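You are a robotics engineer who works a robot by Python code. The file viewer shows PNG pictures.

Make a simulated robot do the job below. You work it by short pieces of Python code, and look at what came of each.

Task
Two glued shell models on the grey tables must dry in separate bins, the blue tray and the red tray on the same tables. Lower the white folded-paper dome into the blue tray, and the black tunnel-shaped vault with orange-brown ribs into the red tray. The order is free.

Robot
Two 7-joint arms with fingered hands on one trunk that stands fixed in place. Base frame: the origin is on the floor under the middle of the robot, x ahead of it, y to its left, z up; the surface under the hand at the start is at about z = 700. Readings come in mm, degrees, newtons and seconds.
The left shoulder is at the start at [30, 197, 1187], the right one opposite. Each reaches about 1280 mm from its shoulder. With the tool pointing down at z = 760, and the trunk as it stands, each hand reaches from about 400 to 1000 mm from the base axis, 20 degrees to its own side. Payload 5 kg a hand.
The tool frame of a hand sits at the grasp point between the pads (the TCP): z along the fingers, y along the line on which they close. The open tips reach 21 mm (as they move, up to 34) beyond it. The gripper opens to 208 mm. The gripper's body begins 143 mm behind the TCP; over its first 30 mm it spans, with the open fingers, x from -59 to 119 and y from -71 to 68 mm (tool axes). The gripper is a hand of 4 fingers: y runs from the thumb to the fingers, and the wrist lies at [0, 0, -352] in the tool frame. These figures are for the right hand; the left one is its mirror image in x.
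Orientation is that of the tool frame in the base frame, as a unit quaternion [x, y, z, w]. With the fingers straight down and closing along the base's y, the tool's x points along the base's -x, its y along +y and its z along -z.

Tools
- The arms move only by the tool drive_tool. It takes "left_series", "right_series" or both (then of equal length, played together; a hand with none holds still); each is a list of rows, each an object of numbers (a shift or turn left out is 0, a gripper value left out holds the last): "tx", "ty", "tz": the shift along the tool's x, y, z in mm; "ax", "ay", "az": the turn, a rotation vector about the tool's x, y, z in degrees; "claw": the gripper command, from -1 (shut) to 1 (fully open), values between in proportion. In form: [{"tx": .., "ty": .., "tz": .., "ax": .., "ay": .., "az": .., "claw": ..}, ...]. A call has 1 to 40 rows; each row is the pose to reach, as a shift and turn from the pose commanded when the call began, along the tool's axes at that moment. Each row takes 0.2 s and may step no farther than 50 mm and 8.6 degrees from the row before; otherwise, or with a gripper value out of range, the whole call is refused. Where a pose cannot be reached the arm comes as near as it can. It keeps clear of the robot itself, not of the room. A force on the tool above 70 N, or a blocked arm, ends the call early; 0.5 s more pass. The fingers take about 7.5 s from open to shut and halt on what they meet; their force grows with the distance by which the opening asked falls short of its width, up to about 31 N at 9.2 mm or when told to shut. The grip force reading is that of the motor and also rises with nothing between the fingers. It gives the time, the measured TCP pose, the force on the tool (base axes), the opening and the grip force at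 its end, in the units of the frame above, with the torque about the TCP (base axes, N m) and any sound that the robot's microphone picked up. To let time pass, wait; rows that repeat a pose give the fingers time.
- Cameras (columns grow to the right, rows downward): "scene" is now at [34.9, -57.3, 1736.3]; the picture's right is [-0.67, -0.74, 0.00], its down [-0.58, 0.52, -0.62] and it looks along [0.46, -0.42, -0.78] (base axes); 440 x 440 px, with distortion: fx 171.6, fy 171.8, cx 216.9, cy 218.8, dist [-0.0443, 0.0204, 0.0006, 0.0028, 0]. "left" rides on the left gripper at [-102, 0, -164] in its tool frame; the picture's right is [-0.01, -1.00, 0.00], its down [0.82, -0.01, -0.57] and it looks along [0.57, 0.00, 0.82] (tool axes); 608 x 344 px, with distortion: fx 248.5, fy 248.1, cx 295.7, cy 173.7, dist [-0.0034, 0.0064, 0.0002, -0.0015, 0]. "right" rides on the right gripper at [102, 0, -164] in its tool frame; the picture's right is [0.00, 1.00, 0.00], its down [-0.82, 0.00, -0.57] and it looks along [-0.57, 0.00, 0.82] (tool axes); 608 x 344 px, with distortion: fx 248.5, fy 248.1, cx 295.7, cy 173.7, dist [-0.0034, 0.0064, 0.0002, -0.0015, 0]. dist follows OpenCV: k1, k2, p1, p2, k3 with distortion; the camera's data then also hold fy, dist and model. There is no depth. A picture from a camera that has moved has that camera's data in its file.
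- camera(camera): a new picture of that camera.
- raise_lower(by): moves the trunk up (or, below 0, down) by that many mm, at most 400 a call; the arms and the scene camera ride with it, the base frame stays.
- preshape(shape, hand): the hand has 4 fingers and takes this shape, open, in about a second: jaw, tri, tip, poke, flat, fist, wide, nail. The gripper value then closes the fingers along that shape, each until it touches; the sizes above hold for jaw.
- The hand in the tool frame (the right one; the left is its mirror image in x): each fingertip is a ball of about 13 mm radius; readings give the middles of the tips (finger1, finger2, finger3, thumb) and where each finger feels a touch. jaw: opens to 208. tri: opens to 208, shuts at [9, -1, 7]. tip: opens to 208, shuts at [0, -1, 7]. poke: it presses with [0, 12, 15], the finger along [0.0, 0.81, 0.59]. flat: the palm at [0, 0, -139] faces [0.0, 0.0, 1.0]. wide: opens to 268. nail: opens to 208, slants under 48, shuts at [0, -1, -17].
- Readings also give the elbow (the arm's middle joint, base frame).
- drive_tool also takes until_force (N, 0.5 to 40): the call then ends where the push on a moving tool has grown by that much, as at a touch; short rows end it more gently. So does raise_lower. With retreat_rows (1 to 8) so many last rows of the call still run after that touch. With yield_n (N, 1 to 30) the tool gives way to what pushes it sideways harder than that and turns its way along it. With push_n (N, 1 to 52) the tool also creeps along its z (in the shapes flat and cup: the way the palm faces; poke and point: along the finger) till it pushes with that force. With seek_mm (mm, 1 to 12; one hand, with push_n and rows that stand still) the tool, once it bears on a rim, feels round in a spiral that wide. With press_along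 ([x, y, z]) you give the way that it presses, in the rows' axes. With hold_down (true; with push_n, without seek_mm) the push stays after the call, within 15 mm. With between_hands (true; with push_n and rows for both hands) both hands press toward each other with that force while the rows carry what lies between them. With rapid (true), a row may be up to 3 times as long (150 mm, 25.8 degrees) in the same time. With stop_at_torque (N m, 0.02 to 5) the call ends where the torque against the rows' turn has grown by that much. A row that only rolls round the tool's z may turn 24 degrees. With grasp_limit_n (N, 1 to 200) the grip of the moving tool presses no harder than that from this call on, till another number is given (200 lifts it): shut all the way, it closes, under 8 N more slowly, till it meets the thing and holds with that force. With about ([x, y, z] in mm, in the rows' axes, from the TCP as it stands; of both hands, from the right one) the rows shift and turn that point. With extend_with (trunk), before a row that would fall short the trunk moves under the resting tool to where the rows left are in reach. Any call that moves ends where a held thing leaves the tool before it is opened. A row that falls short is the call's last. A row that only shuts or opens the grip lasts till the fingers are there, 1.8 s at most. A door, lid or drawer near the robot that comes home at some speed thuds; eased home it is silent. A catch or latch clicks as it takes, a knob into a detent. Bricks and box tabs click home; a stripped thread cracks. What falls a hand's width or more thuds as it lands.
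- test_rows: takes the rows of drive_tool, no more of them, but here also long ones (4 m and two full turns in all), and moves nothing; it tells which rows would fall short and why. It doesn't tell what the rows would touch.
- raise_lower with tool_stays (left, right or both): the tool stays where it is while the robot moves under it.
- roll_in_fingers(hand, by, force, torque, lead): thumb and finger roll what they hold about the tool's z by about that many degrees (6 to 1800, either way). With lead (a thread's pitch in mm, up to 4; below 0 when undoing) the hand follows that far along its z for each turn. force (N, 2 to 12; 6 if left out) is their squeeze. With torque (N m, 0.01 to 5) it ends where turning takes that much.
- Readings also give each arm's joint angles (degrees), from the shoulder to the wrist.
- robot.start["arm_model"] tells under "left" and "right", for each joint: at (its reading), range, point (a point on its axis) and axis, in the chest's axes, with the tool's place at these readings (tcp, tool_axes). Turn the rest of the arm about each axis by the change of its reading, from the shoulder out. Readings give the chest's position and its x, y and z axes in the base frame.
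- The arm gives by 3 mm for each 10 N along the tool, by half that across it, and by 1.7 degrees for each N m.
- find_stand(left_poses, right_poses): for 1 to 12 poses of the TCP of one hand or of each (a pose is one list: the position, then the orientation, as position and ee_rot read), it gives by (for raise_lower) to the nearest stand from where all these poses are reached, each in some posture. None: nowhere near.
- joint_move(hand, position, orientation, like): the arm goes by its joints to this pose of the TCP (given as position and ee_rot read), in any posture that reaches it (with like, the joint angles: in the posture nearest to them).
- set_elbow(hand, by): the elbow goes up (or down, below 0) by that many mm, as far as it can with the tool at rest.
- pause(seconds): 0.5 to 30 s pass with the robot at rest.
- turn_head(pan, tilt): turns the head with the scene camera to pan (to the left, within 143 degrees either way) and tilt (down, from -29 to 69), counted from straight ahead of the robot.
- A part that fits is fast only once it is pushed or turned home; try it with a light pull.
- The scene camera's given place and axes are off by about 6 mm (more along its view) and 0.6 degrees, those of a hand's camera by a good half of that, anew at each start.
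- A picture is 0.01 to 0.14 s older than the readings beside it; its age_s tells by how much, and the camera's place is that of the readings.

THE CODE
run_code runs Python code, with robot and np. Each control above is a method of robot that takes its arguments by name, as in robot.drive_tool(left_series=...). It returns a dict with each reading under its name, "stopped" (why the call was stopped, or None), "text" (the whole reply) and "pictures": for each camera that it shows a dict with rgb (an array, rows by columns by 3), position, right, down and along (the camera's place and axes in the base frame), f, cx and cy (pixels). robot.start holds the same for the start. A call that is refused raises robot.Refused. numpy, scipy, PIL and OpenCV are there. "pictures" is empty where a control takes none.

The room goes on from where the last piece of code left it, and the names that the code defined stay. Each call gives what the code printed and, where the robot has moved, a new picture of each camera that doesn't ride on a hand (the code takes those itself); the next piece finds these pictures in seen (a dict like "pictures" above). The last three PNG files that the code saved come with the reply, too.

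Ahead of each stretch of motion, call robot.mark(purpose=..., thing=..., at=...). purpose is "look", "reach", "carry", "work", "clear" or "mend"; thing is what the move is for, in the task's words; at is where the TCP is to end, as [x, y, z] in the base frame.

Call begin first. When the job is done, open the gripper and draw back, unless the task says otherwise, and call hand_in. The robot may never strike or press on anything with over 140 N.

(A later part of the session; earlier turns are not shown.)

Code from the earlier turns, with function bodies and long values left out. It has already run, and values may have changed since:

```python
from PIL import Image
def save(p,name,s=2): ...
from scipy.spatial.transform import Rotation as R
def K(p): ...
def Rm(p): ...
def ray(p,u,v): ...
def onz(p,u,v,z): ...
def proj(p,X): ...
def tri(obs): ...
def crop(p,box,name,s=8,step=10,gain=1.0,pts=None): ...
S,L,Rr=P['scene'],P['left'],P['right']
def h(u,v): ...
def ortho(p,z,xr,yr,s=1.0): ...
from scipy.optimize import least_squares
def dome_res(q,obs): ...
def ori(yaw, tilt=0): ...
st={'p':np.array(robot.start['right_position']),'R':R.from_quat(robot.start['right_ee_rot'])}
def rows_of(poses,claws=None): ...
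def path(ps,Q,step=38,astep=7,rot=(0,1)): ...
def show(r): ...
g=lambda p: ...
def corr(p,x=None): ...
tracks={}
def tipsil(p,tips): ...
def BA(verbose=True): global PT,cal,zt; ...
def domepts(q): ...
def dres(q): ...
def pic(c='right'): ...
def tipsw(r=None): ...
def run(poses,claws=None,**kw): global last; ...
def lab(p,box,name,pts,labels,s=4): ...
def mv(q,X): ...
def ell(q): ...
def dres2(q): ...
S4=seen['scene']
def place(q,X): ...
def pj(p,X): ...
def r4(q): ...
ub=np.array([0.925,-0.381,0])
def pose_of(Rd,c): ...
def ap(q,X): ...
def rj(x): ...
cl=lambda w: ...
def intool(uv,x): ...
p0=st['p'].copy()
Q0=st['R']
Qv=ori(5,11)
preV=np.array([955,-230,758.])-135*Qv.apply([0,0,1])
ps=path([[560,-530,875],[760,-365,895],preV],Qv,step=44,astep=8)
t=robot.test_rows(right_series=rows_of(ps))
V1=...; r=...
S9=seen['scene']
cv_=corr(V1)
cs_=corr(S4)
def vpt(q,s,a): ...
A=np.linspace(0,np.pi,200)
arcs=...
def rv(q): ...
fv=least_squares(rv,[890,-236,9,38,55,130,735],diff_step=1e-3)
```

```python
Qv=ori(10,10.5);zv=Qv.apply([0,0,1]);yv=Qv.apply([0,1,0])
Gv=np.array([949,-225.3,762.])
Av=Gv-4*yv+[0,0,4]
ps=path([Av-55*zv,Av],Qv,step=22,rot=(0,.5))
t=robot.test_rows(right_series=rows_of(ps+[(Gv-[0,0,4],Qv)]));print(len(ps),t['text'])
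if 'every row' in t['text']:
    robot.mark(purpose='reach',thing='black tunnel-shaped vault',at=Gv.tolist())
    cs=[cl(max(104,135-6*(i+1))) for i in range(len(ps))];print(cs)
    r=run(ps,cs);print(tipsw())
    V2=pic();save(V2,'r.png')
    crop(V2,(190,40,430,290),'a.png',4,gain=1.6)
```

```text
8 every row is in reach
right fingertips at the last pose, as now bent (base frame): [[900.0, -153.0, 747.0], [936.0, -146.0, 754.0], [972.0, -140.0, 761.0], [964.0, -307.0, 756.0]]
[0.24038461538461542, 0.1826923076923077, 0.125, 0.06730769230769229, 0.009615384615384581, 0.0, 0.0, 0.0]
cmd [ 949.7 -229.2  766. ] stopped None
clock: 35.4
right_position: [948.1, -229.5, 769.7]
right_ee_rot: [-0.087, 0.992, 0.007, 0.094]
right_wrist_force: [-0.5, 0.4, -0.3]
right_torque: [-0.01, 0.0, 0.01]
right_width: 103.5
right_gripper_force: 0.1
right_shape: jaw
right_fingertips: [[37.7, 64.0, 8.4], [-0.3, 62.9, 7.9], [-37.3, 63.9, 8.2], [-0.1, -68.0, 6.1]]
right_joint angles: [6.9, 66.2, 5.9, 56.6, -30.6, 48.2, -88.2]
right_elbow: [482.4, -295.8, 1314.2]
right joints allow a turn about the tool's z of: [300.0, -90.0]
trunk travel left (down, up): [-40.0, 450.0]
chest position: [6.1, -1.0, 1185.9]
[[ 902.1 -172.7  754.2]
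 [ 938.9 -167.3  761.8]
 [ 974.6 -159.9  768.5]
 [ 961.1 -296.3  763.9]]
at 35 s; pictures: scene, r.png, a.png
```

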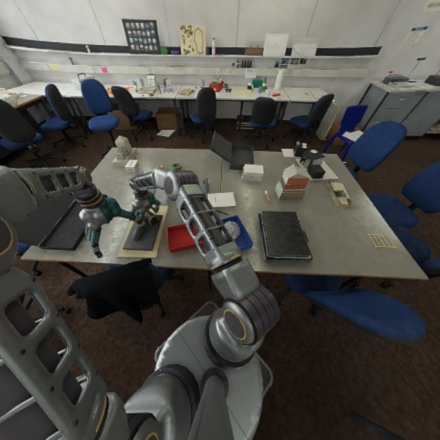

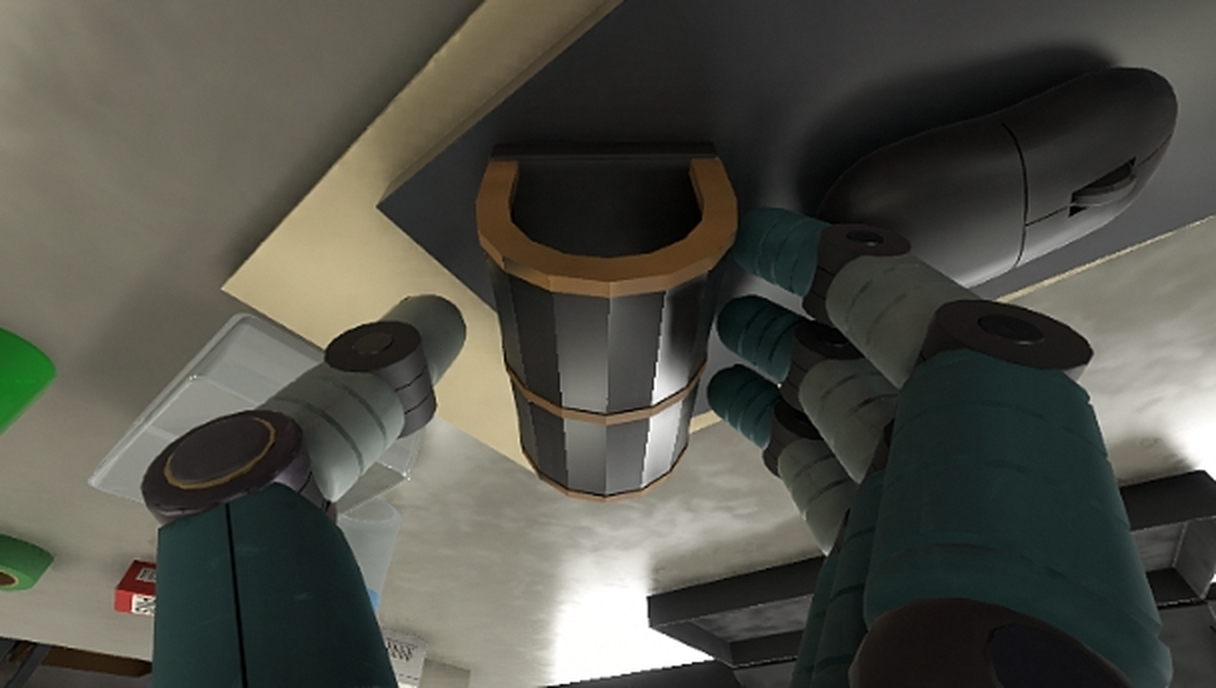

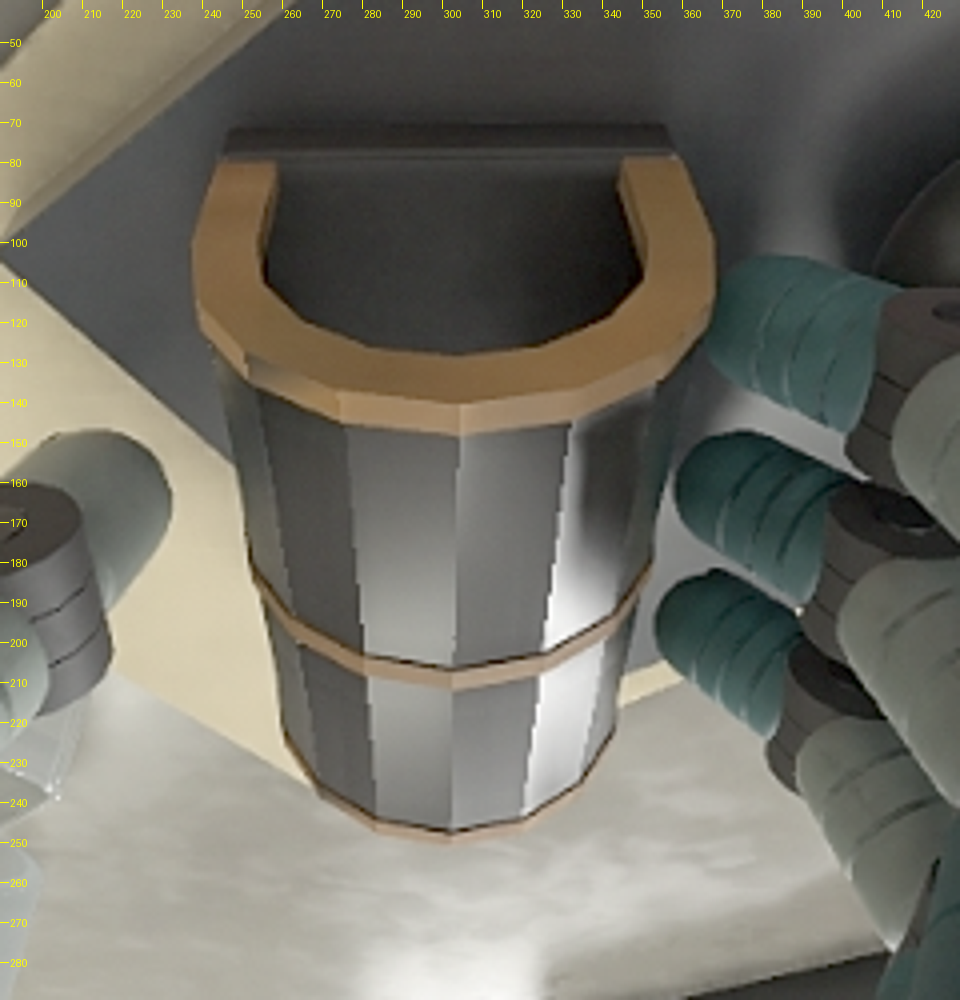

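```python
tracks['vA'].append((V2,355.7,70.5));tracks['vB'].append((V2,246.7,71.5))
tracks['dark2'].append((V2,*h(375,206)));tracks['board2'].append((V2,*h(221,289)))
tracks['vtop0']=[(V1,296,72),(V2,304.5,140)]
tracks['vtopm']=[(V1,301,125.3),(V2,302.5,209)]
tracks['vtop1']=[(V1,304.5,164),(V2,301.7,250)]
tracks['vfootA']=[(V1,331.5,42),(V2,359.5,78.7)]
tracks['vfootB']=[(V1,259.7,49.5),(V2,243.7,80)]
tracks['vkneeA']=[(V1,335,52.5),(V2,368,98.5)]
tracks['vkneeB']=[(V1,257.5,60),(V2,237.3,100)]
BA()
for n in PT:
    if n[0]=='v' or n[:4] in('dark','boar'): print(n,PT[n])
```

```text
[[1.59, 0.47, -2.34, -0.29, 0.64, 0.21], [1.99, -0.81, -0.11, -0.07, 0.5, -0.19], [-0.91, -4.21, -2.37, 0.2, -0.22, 0.61]] zt 701.2525792574993 2.7633020990706316 rms 0.4839263984048408
board1 [ 658.7 -105.8  712. ]
board2 [1002.4 -413.6  708.7]
dark1 [ 715.  -110.   733.8]
board3 [1175.3 -219.3  711. ]
board4 [834.7  86.7 714.9]
dark2 [ 929.2 -321.8  728.2]
dark3 [857.4  31.  734.4]
vA [ 881.2 -197.2  731.2]
vB [ 893.8 -274.4  732.8]
vtop0 [ 888.5 -235.7  810.9]
vtopm [ 947.2 -226.   809.5]
vtop1 [1005.4 -216.2  808.7]
vfootA [ 881.7 -196.7  743.5]
vfootB [ 895.4 -275.2  743.1]
vkneeA [ 884.  -194.7  766.1]
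vkneeB [ 897.9 -275.8  766.3]
at 35 s; pictures: none, as the robot has not moved
```

```python
Gv=np.array([948.5,-224.3,761.]);p0=st['p'].copy()
robot.mark(purpose='reach',thing='black tunnel-shaped vault',at=Gv.tolist())
r=run([((p0+Gv)/2,Qv),(Gv,Qv),(Gv,Qv),(Gv,Qv)],[cl(98),cl(92),cl(66),cl(66)],grasp_limit_n=8);print(tipsw())
V3=pic();save(V3,'r.png')
```

```text
cmd [ 948.5 -224.3  761. ] stopped None
clock: 37.8
right_position: [947.4, -224.1, 764.8]
right_ee_rot: [-0.087, 0.992, 0.008, 0.094]
right_wrist_force: [-1.0, 0.0, -0.5]
right_mean force: [0.07, -0.38, 0.3]
right_torque: [-0.08, -0.03, -0.02]
right_width: 75.0
right_gripper_force: 8.3
right_shape: jaw
right_fingertips: [[37.7, 50.3, 8.4], [-0.2, 49.9, 8.3], [-37.0, 50.2, 7.5], [0.1, -52.2, 4.4]]
right_touch: [[37.0, 39.4, 10.3], [-0.2, 39.0, 8.6], [-36.9, 38.6, 8.2], [0.4, -38.8, 5.7]]
right_joint angles: [6.6, 66.6, 5.8, 56.6, -30.7, 47.9, -87.8]
right_elbow: [484.7, -294.2, 1311.0]
right joints allow a turn about the tool's z of: [300.0, -90.0]
trunk travel left (down, up): [-40.0, 450.0]
chest position: [6.2, -1.0, 1185.9]
[[ 903.7 -180.7  749.4]
 [ 940.4 -174.7  756.7]
 [ 975.8 -168.1  764.4]
 [ 957.2 -275.4  760.5]]
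at 38 s; pictures: scene, r.png
```

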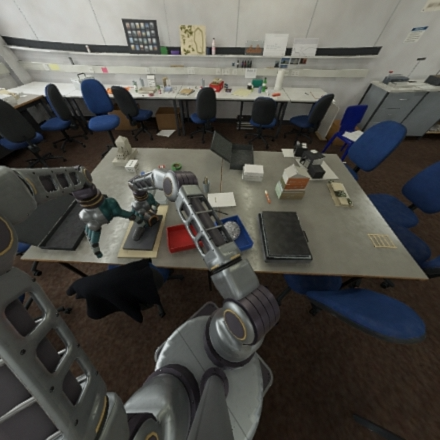

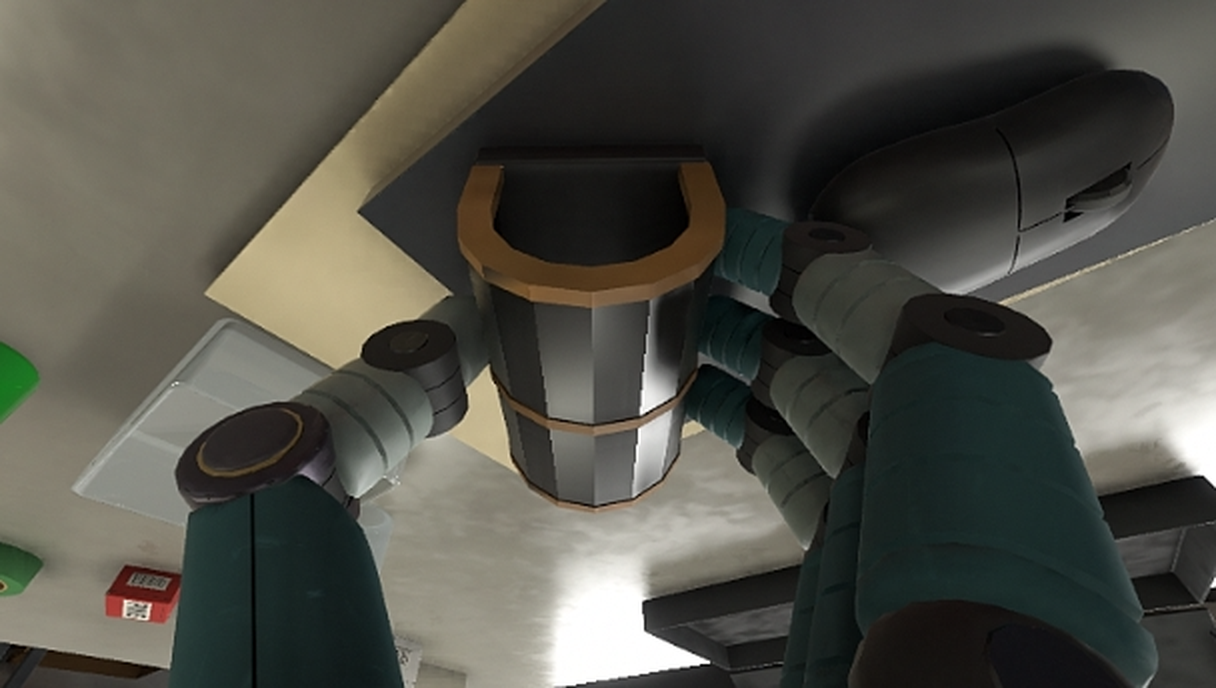

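```python
Cr=np.mean([PT['red'+k] for k in 'ABCD'],0);print(Cr)
Qr=ori(-26,10.5);p0=st['p'].copy()
Tr=np.array([Cr[0]+1,Cr[1],746.])
ps=path([p0+[-3,0,40],p0+[-45,-15,75],[790,-288,845],[Tr[0]+35,Tr[1]+15,835],[Tr[0],Tr[1],795],Tr],Qr,step=30,astep=4,rot=(.12,.78))
t=robot.test_rows(right_series=rows_of(ps+[(Tr-[0,0,20],Qr)]));print(len(ps),t['text'])
if 'every row' in t['text']:
    robot.mark(purpose='carry',thing='black tunnel-shaped vault',at=[float(Tr[0]),float(Tr[1]),737.])
    r=run(ps);print(tipsw())
    V4=pic();save(V4,'r.png');L10=pic('left');crop(L10,(370,0,608,200),'l.png',4,gain=1.3)
```

```text
[ 645.9 -348.9  757.1]
21 every row is in reach
right fingertips at the last pose, as now bent (base frame): [[637.0, -289.0, 714.0], [670.0, -305.0, 721.0], [702.0, -321.0, 728.0], [624.0, -396.0, 724.0]]
cmd [ 646.9 -348.9  746. ] stopped None
clock: 42.6
right_position: [647.1, -349.0, 749.2]
right_ee_rot: [0.225, 0.97, -0.022, 0.09]
right_wrist_force: [0.4, -0.1, -1.4]
right_torque: [0.02, 0.0, -0.02]
right_width: 74.8
right_gripper_force: 8.0
right_shape: jaw
right_fingertips: [[36.4, 49.7, 9.0], [-0.2, 49.9, 8.3], [-37.0, 50.2, 7.5], [0.1, -52.2, 4.4]]
right_touch: [[37.0, 39.0, 11.0], [0.2, 39.2, 7.8], [-37.6, 39.5, 8.0], [0.3, -39.0, 4.5]]
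right_joint angles: [-2.8, 42.4, -21.8, 114.0, -35.9, 12.7, -43.2]
right_elbow: [381.2, -308.5, 1490.7]
right joints allow a turn about the tool's z of: [310.0, -160.0]
trunk travel left (down, up): [-40.0, 450.0]
chest position: [3.4, -1.6, 1184.9]
[[ 638.3 -289.4  733.5]
 [ 670.6 -305.   741. ]
 [ 703.1 -320.6  748.5]
 [ 624.7 -396.2  745. ]]
at 43 s; pictures: scene, r.png, l.png
```

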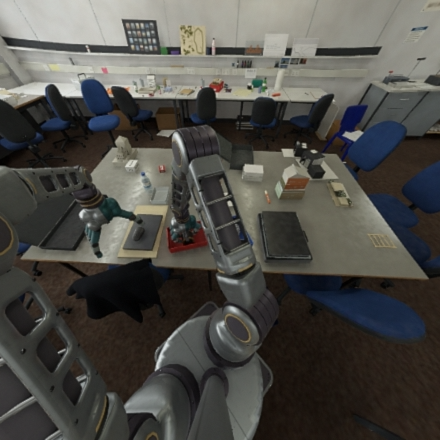

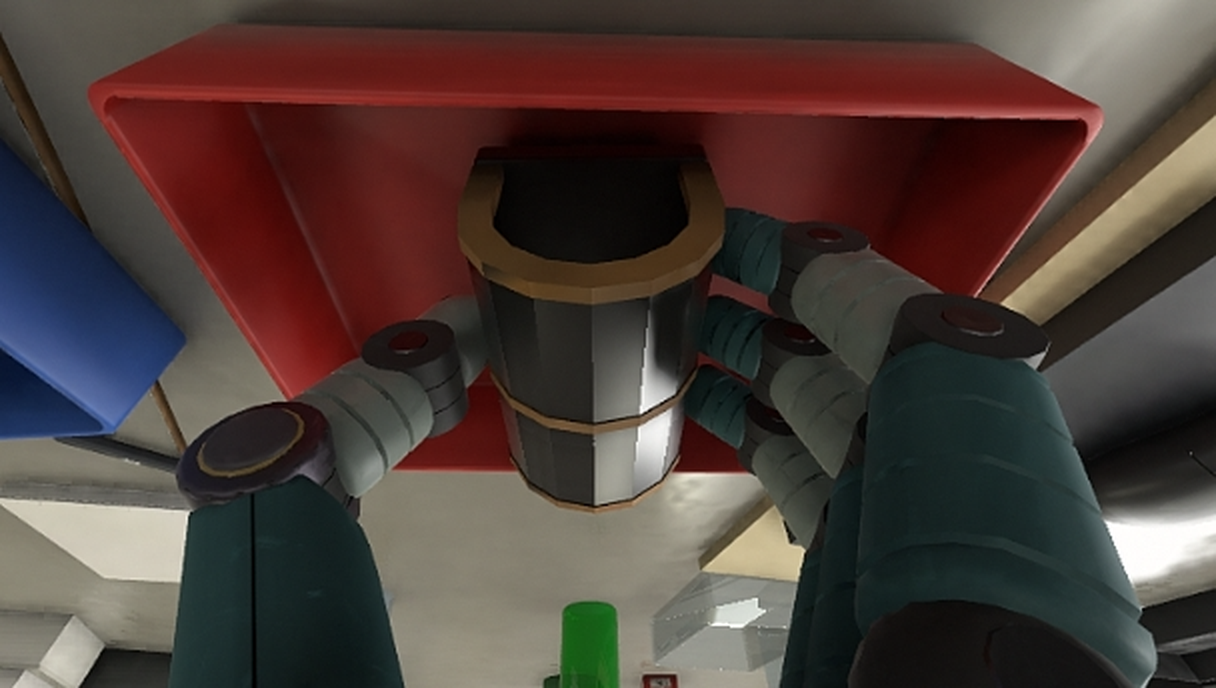

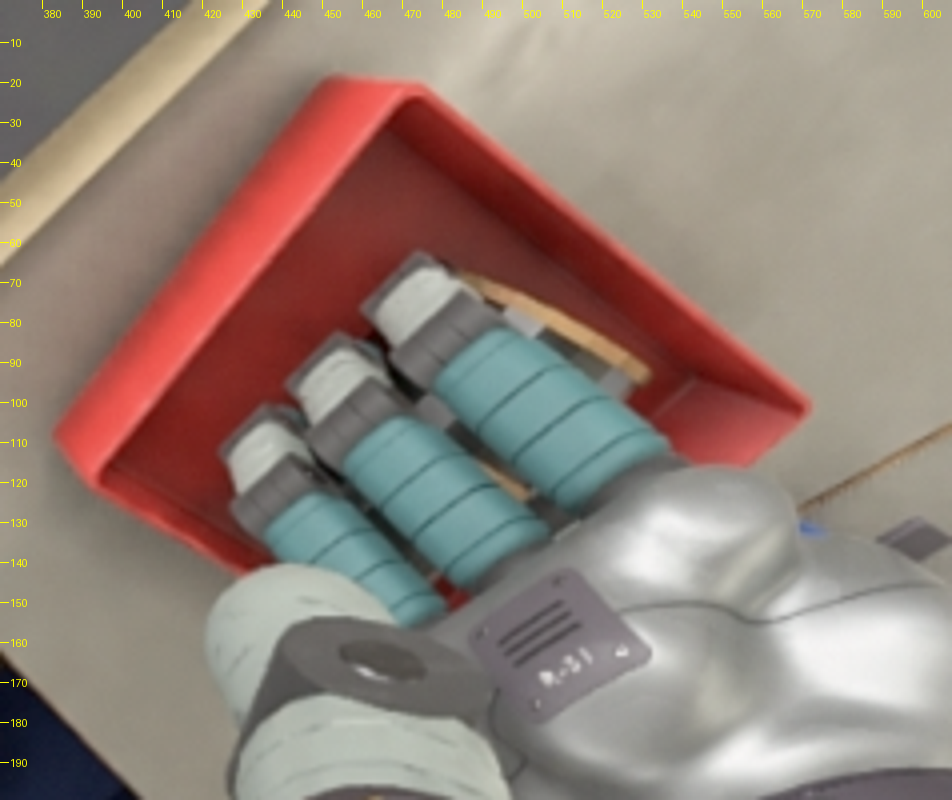

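```python
r=run([(Tr-[0,0,z],Qr) for z in (4,7.5,10,12,14,16,18,20)],until_force=2.5);print(tipsw())
V5=pic();save(V5,'r.png')
```

```text
cmd [ 646.9 -348.9  726. ] stopped stopped in row 7 (right hand): the force on the tool changed by as much as was asked; the commanded pose now lies on the row's line, as far along as the tool got
clock: 44.4
right_position: [646.3, -350.8, 734.9]
right_ee_rot: [0.225, 0.97, -0.022, 0.09]
right_wrist_force: [-0.1, -0.1, 0.0]
right_torque: [0.02, 0.04, 0.02]
right_width: 74.8
right_gripper_force: 8.1
right_shape: jaw
right_fingertips: [[37.4, 49.6, 7.9], [-0.2, 49.9, 8.3], [-37.0, 50.2, 7.5], [0.1, -52.2, 4.4]]
right_touch: [[36.5, 39.2, 10.9], [0.4, 38.7, 8.9], [-36.8, 38.5, 7.7], [0.2, -39.1, 4.9]]
right_joint angles: [-2.7, 43.8, -22.2, 113.7, -36.0, 11.6, -42.8]
right_elbow: [389.9, -307.1, 1485.1]
right joints allow a turn about the tool's z of: [310.0, -160.0]
trunk travel left (down, up): [-39.0, 451.0]
chest position: [3.5, -1.5, 1184.8]
stopped in row 7 (right hand): the force on the tool changed by as much as was asked; the commanded pose now lies on the row's line, as far along as the tool got
[[ 636.4 -290.8  720.1]
 [ 669.8 -306.8  726.7]
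 [ 702.3 -322.4  734.2]
 [ 623.9 -398.   730.7]]
at 44 s; pictures: scene, r.png
```

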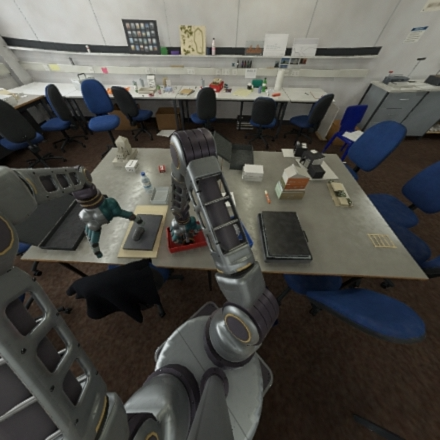

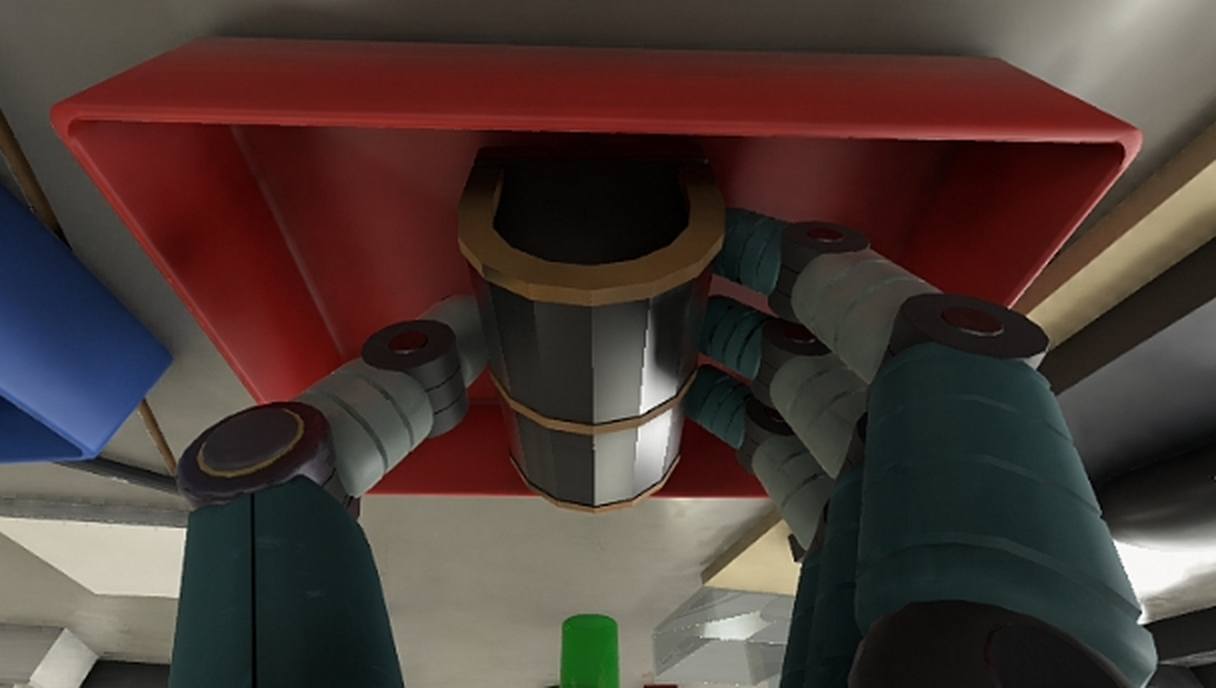

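```python
p0=st['p'].copy();Q0=st['R']
end=p0+[0,0,210]
robot.mark(purpose='clear',thing='black tunnel-shaped vault',at=end.tolist())
up=path([end],Q0,step=32)
r=run([(p0,Q0)]+up,[cl(112)]+[cl(112+5*(i+1)) for i in range(len(up))])
V6=pic();save(V6,'r.png');L11=pic('left');crop(L11,(370,0,608,270),'l.png',4,gain=1.3)
S11=pic('scene')
a=Image.fromarray(np.vstack([S['rgb'][130:285,90:370],S11['rgb'][130:285,90:370]]));a.resize((a.width*4,a.height*4),Image.BICUBIC).save('a.png')
```

```text
cmd [ 646.3 -350.8  944.9] stopped None
clock: 47.9
right_position: [645.2, -350.8, 946.4]
right_ee_rot: [0.225, 0.97, -0.022, 0.09]
right_wrist_force: [0.0, 0.2, 0.3]
right_torque: [0.03, 0.0, -0.02]
right_width: 153.0
right_gripper_force: 0.1
right_shape: jaw
right_fingertips: [[36.7, 90.1, 9.8], [-0.1, 92.0, 8.8], [-37.8, 91.1, 7.7], [-0.8, -92.8, 6.1]]
right_joint angles: [-4.0, 22.2, -14.4, 113.7, -31.5, 34.6, -49.9]
right_elbow: [251.4, -340.3, 1589.0]
right joints allow a turn about the tool's z of: [300.0, -140.0]
trunk travel left (down, up): [-39.0, 451.0]
chest position: [3.1, -1.6, 1184.8]
at 48 s; pictures: scene, r.png, l.png, a.png
```

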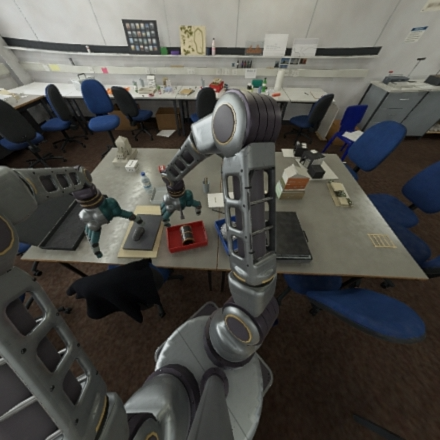

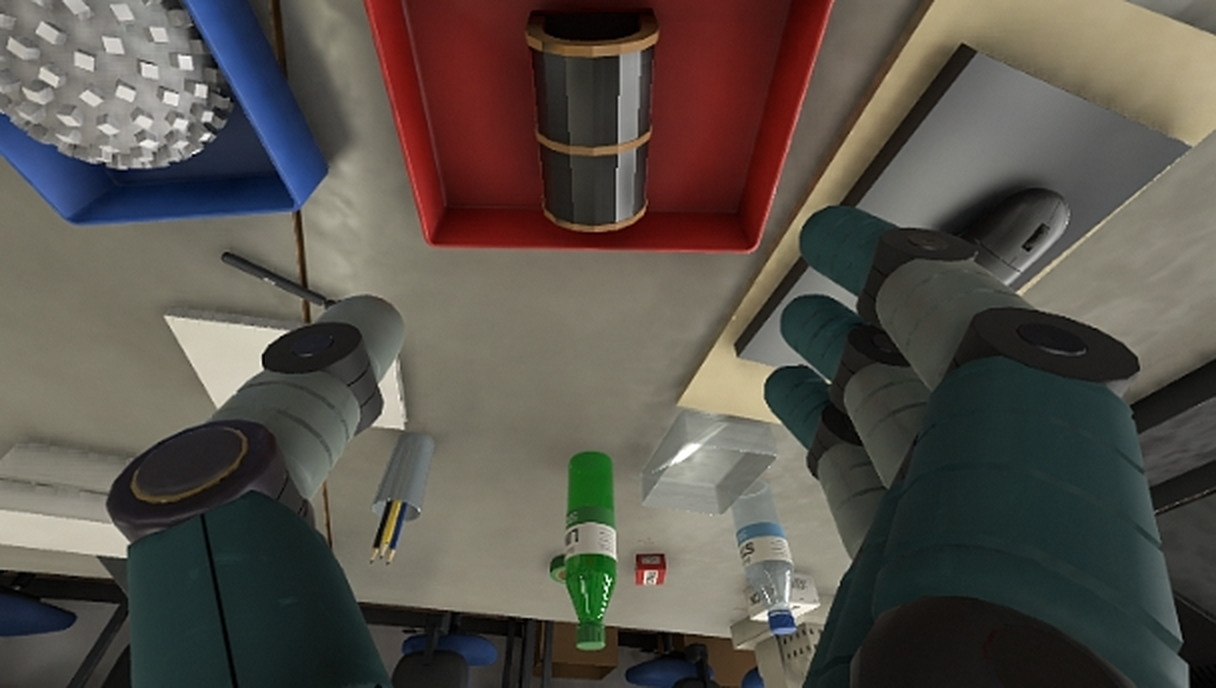

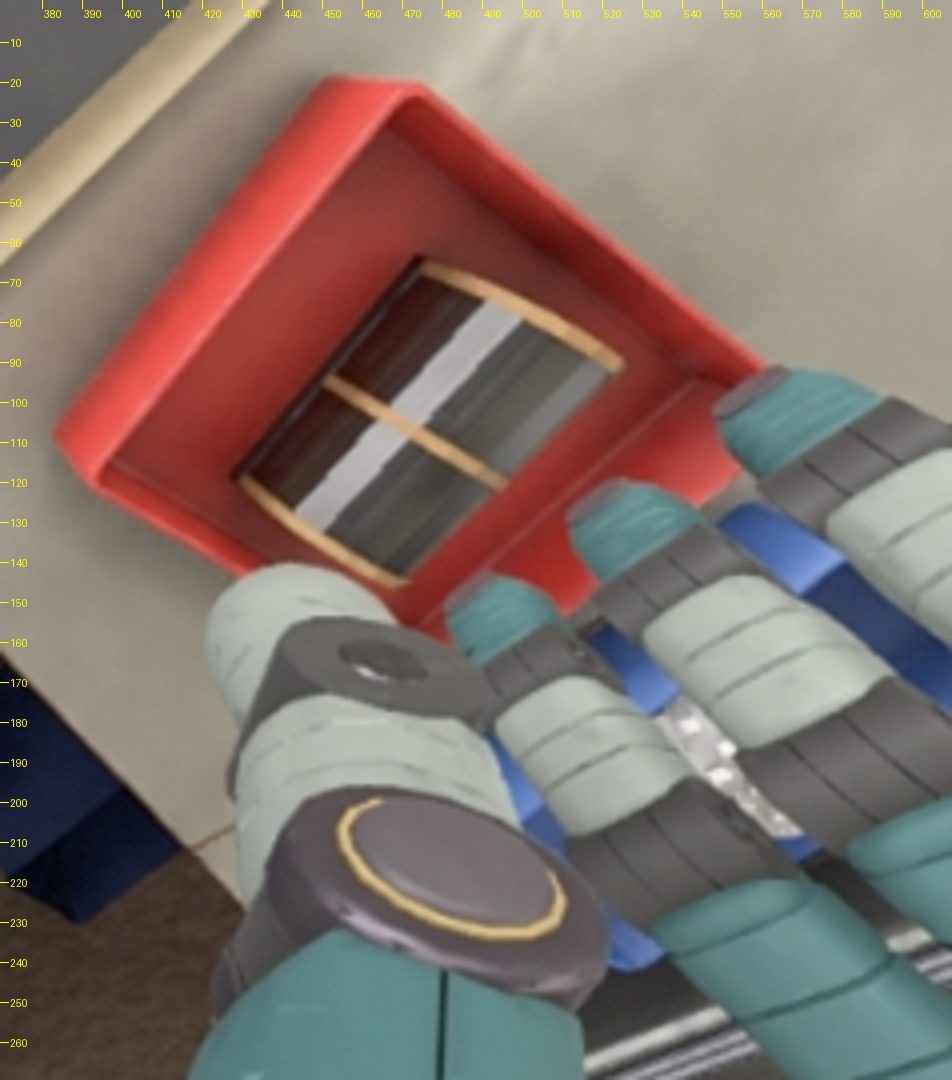

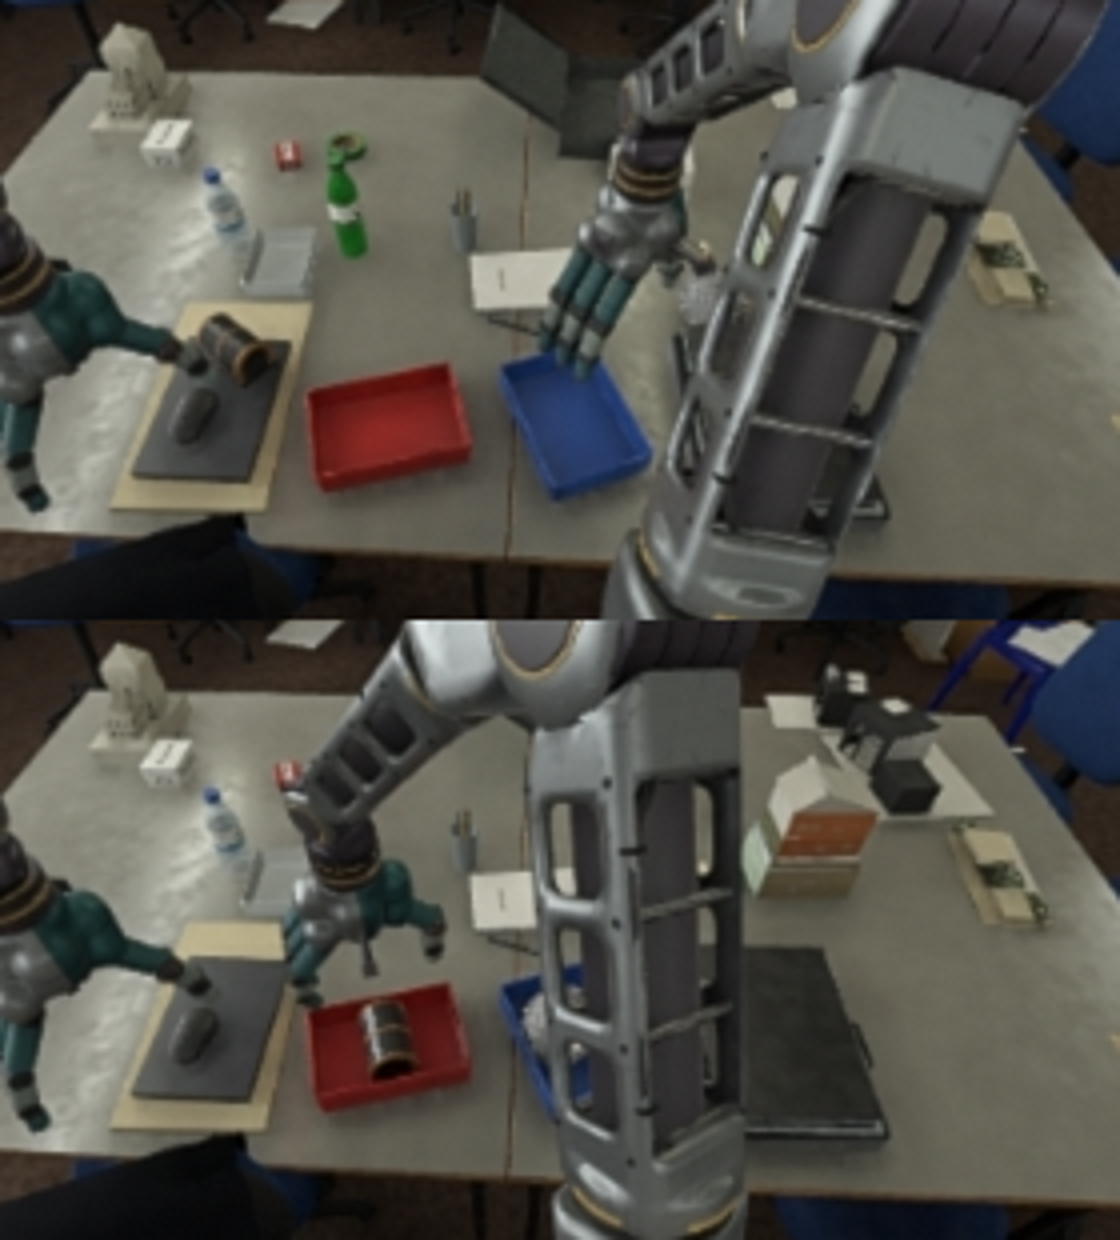

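Request:
hand_in()

```text
Handed in.
```

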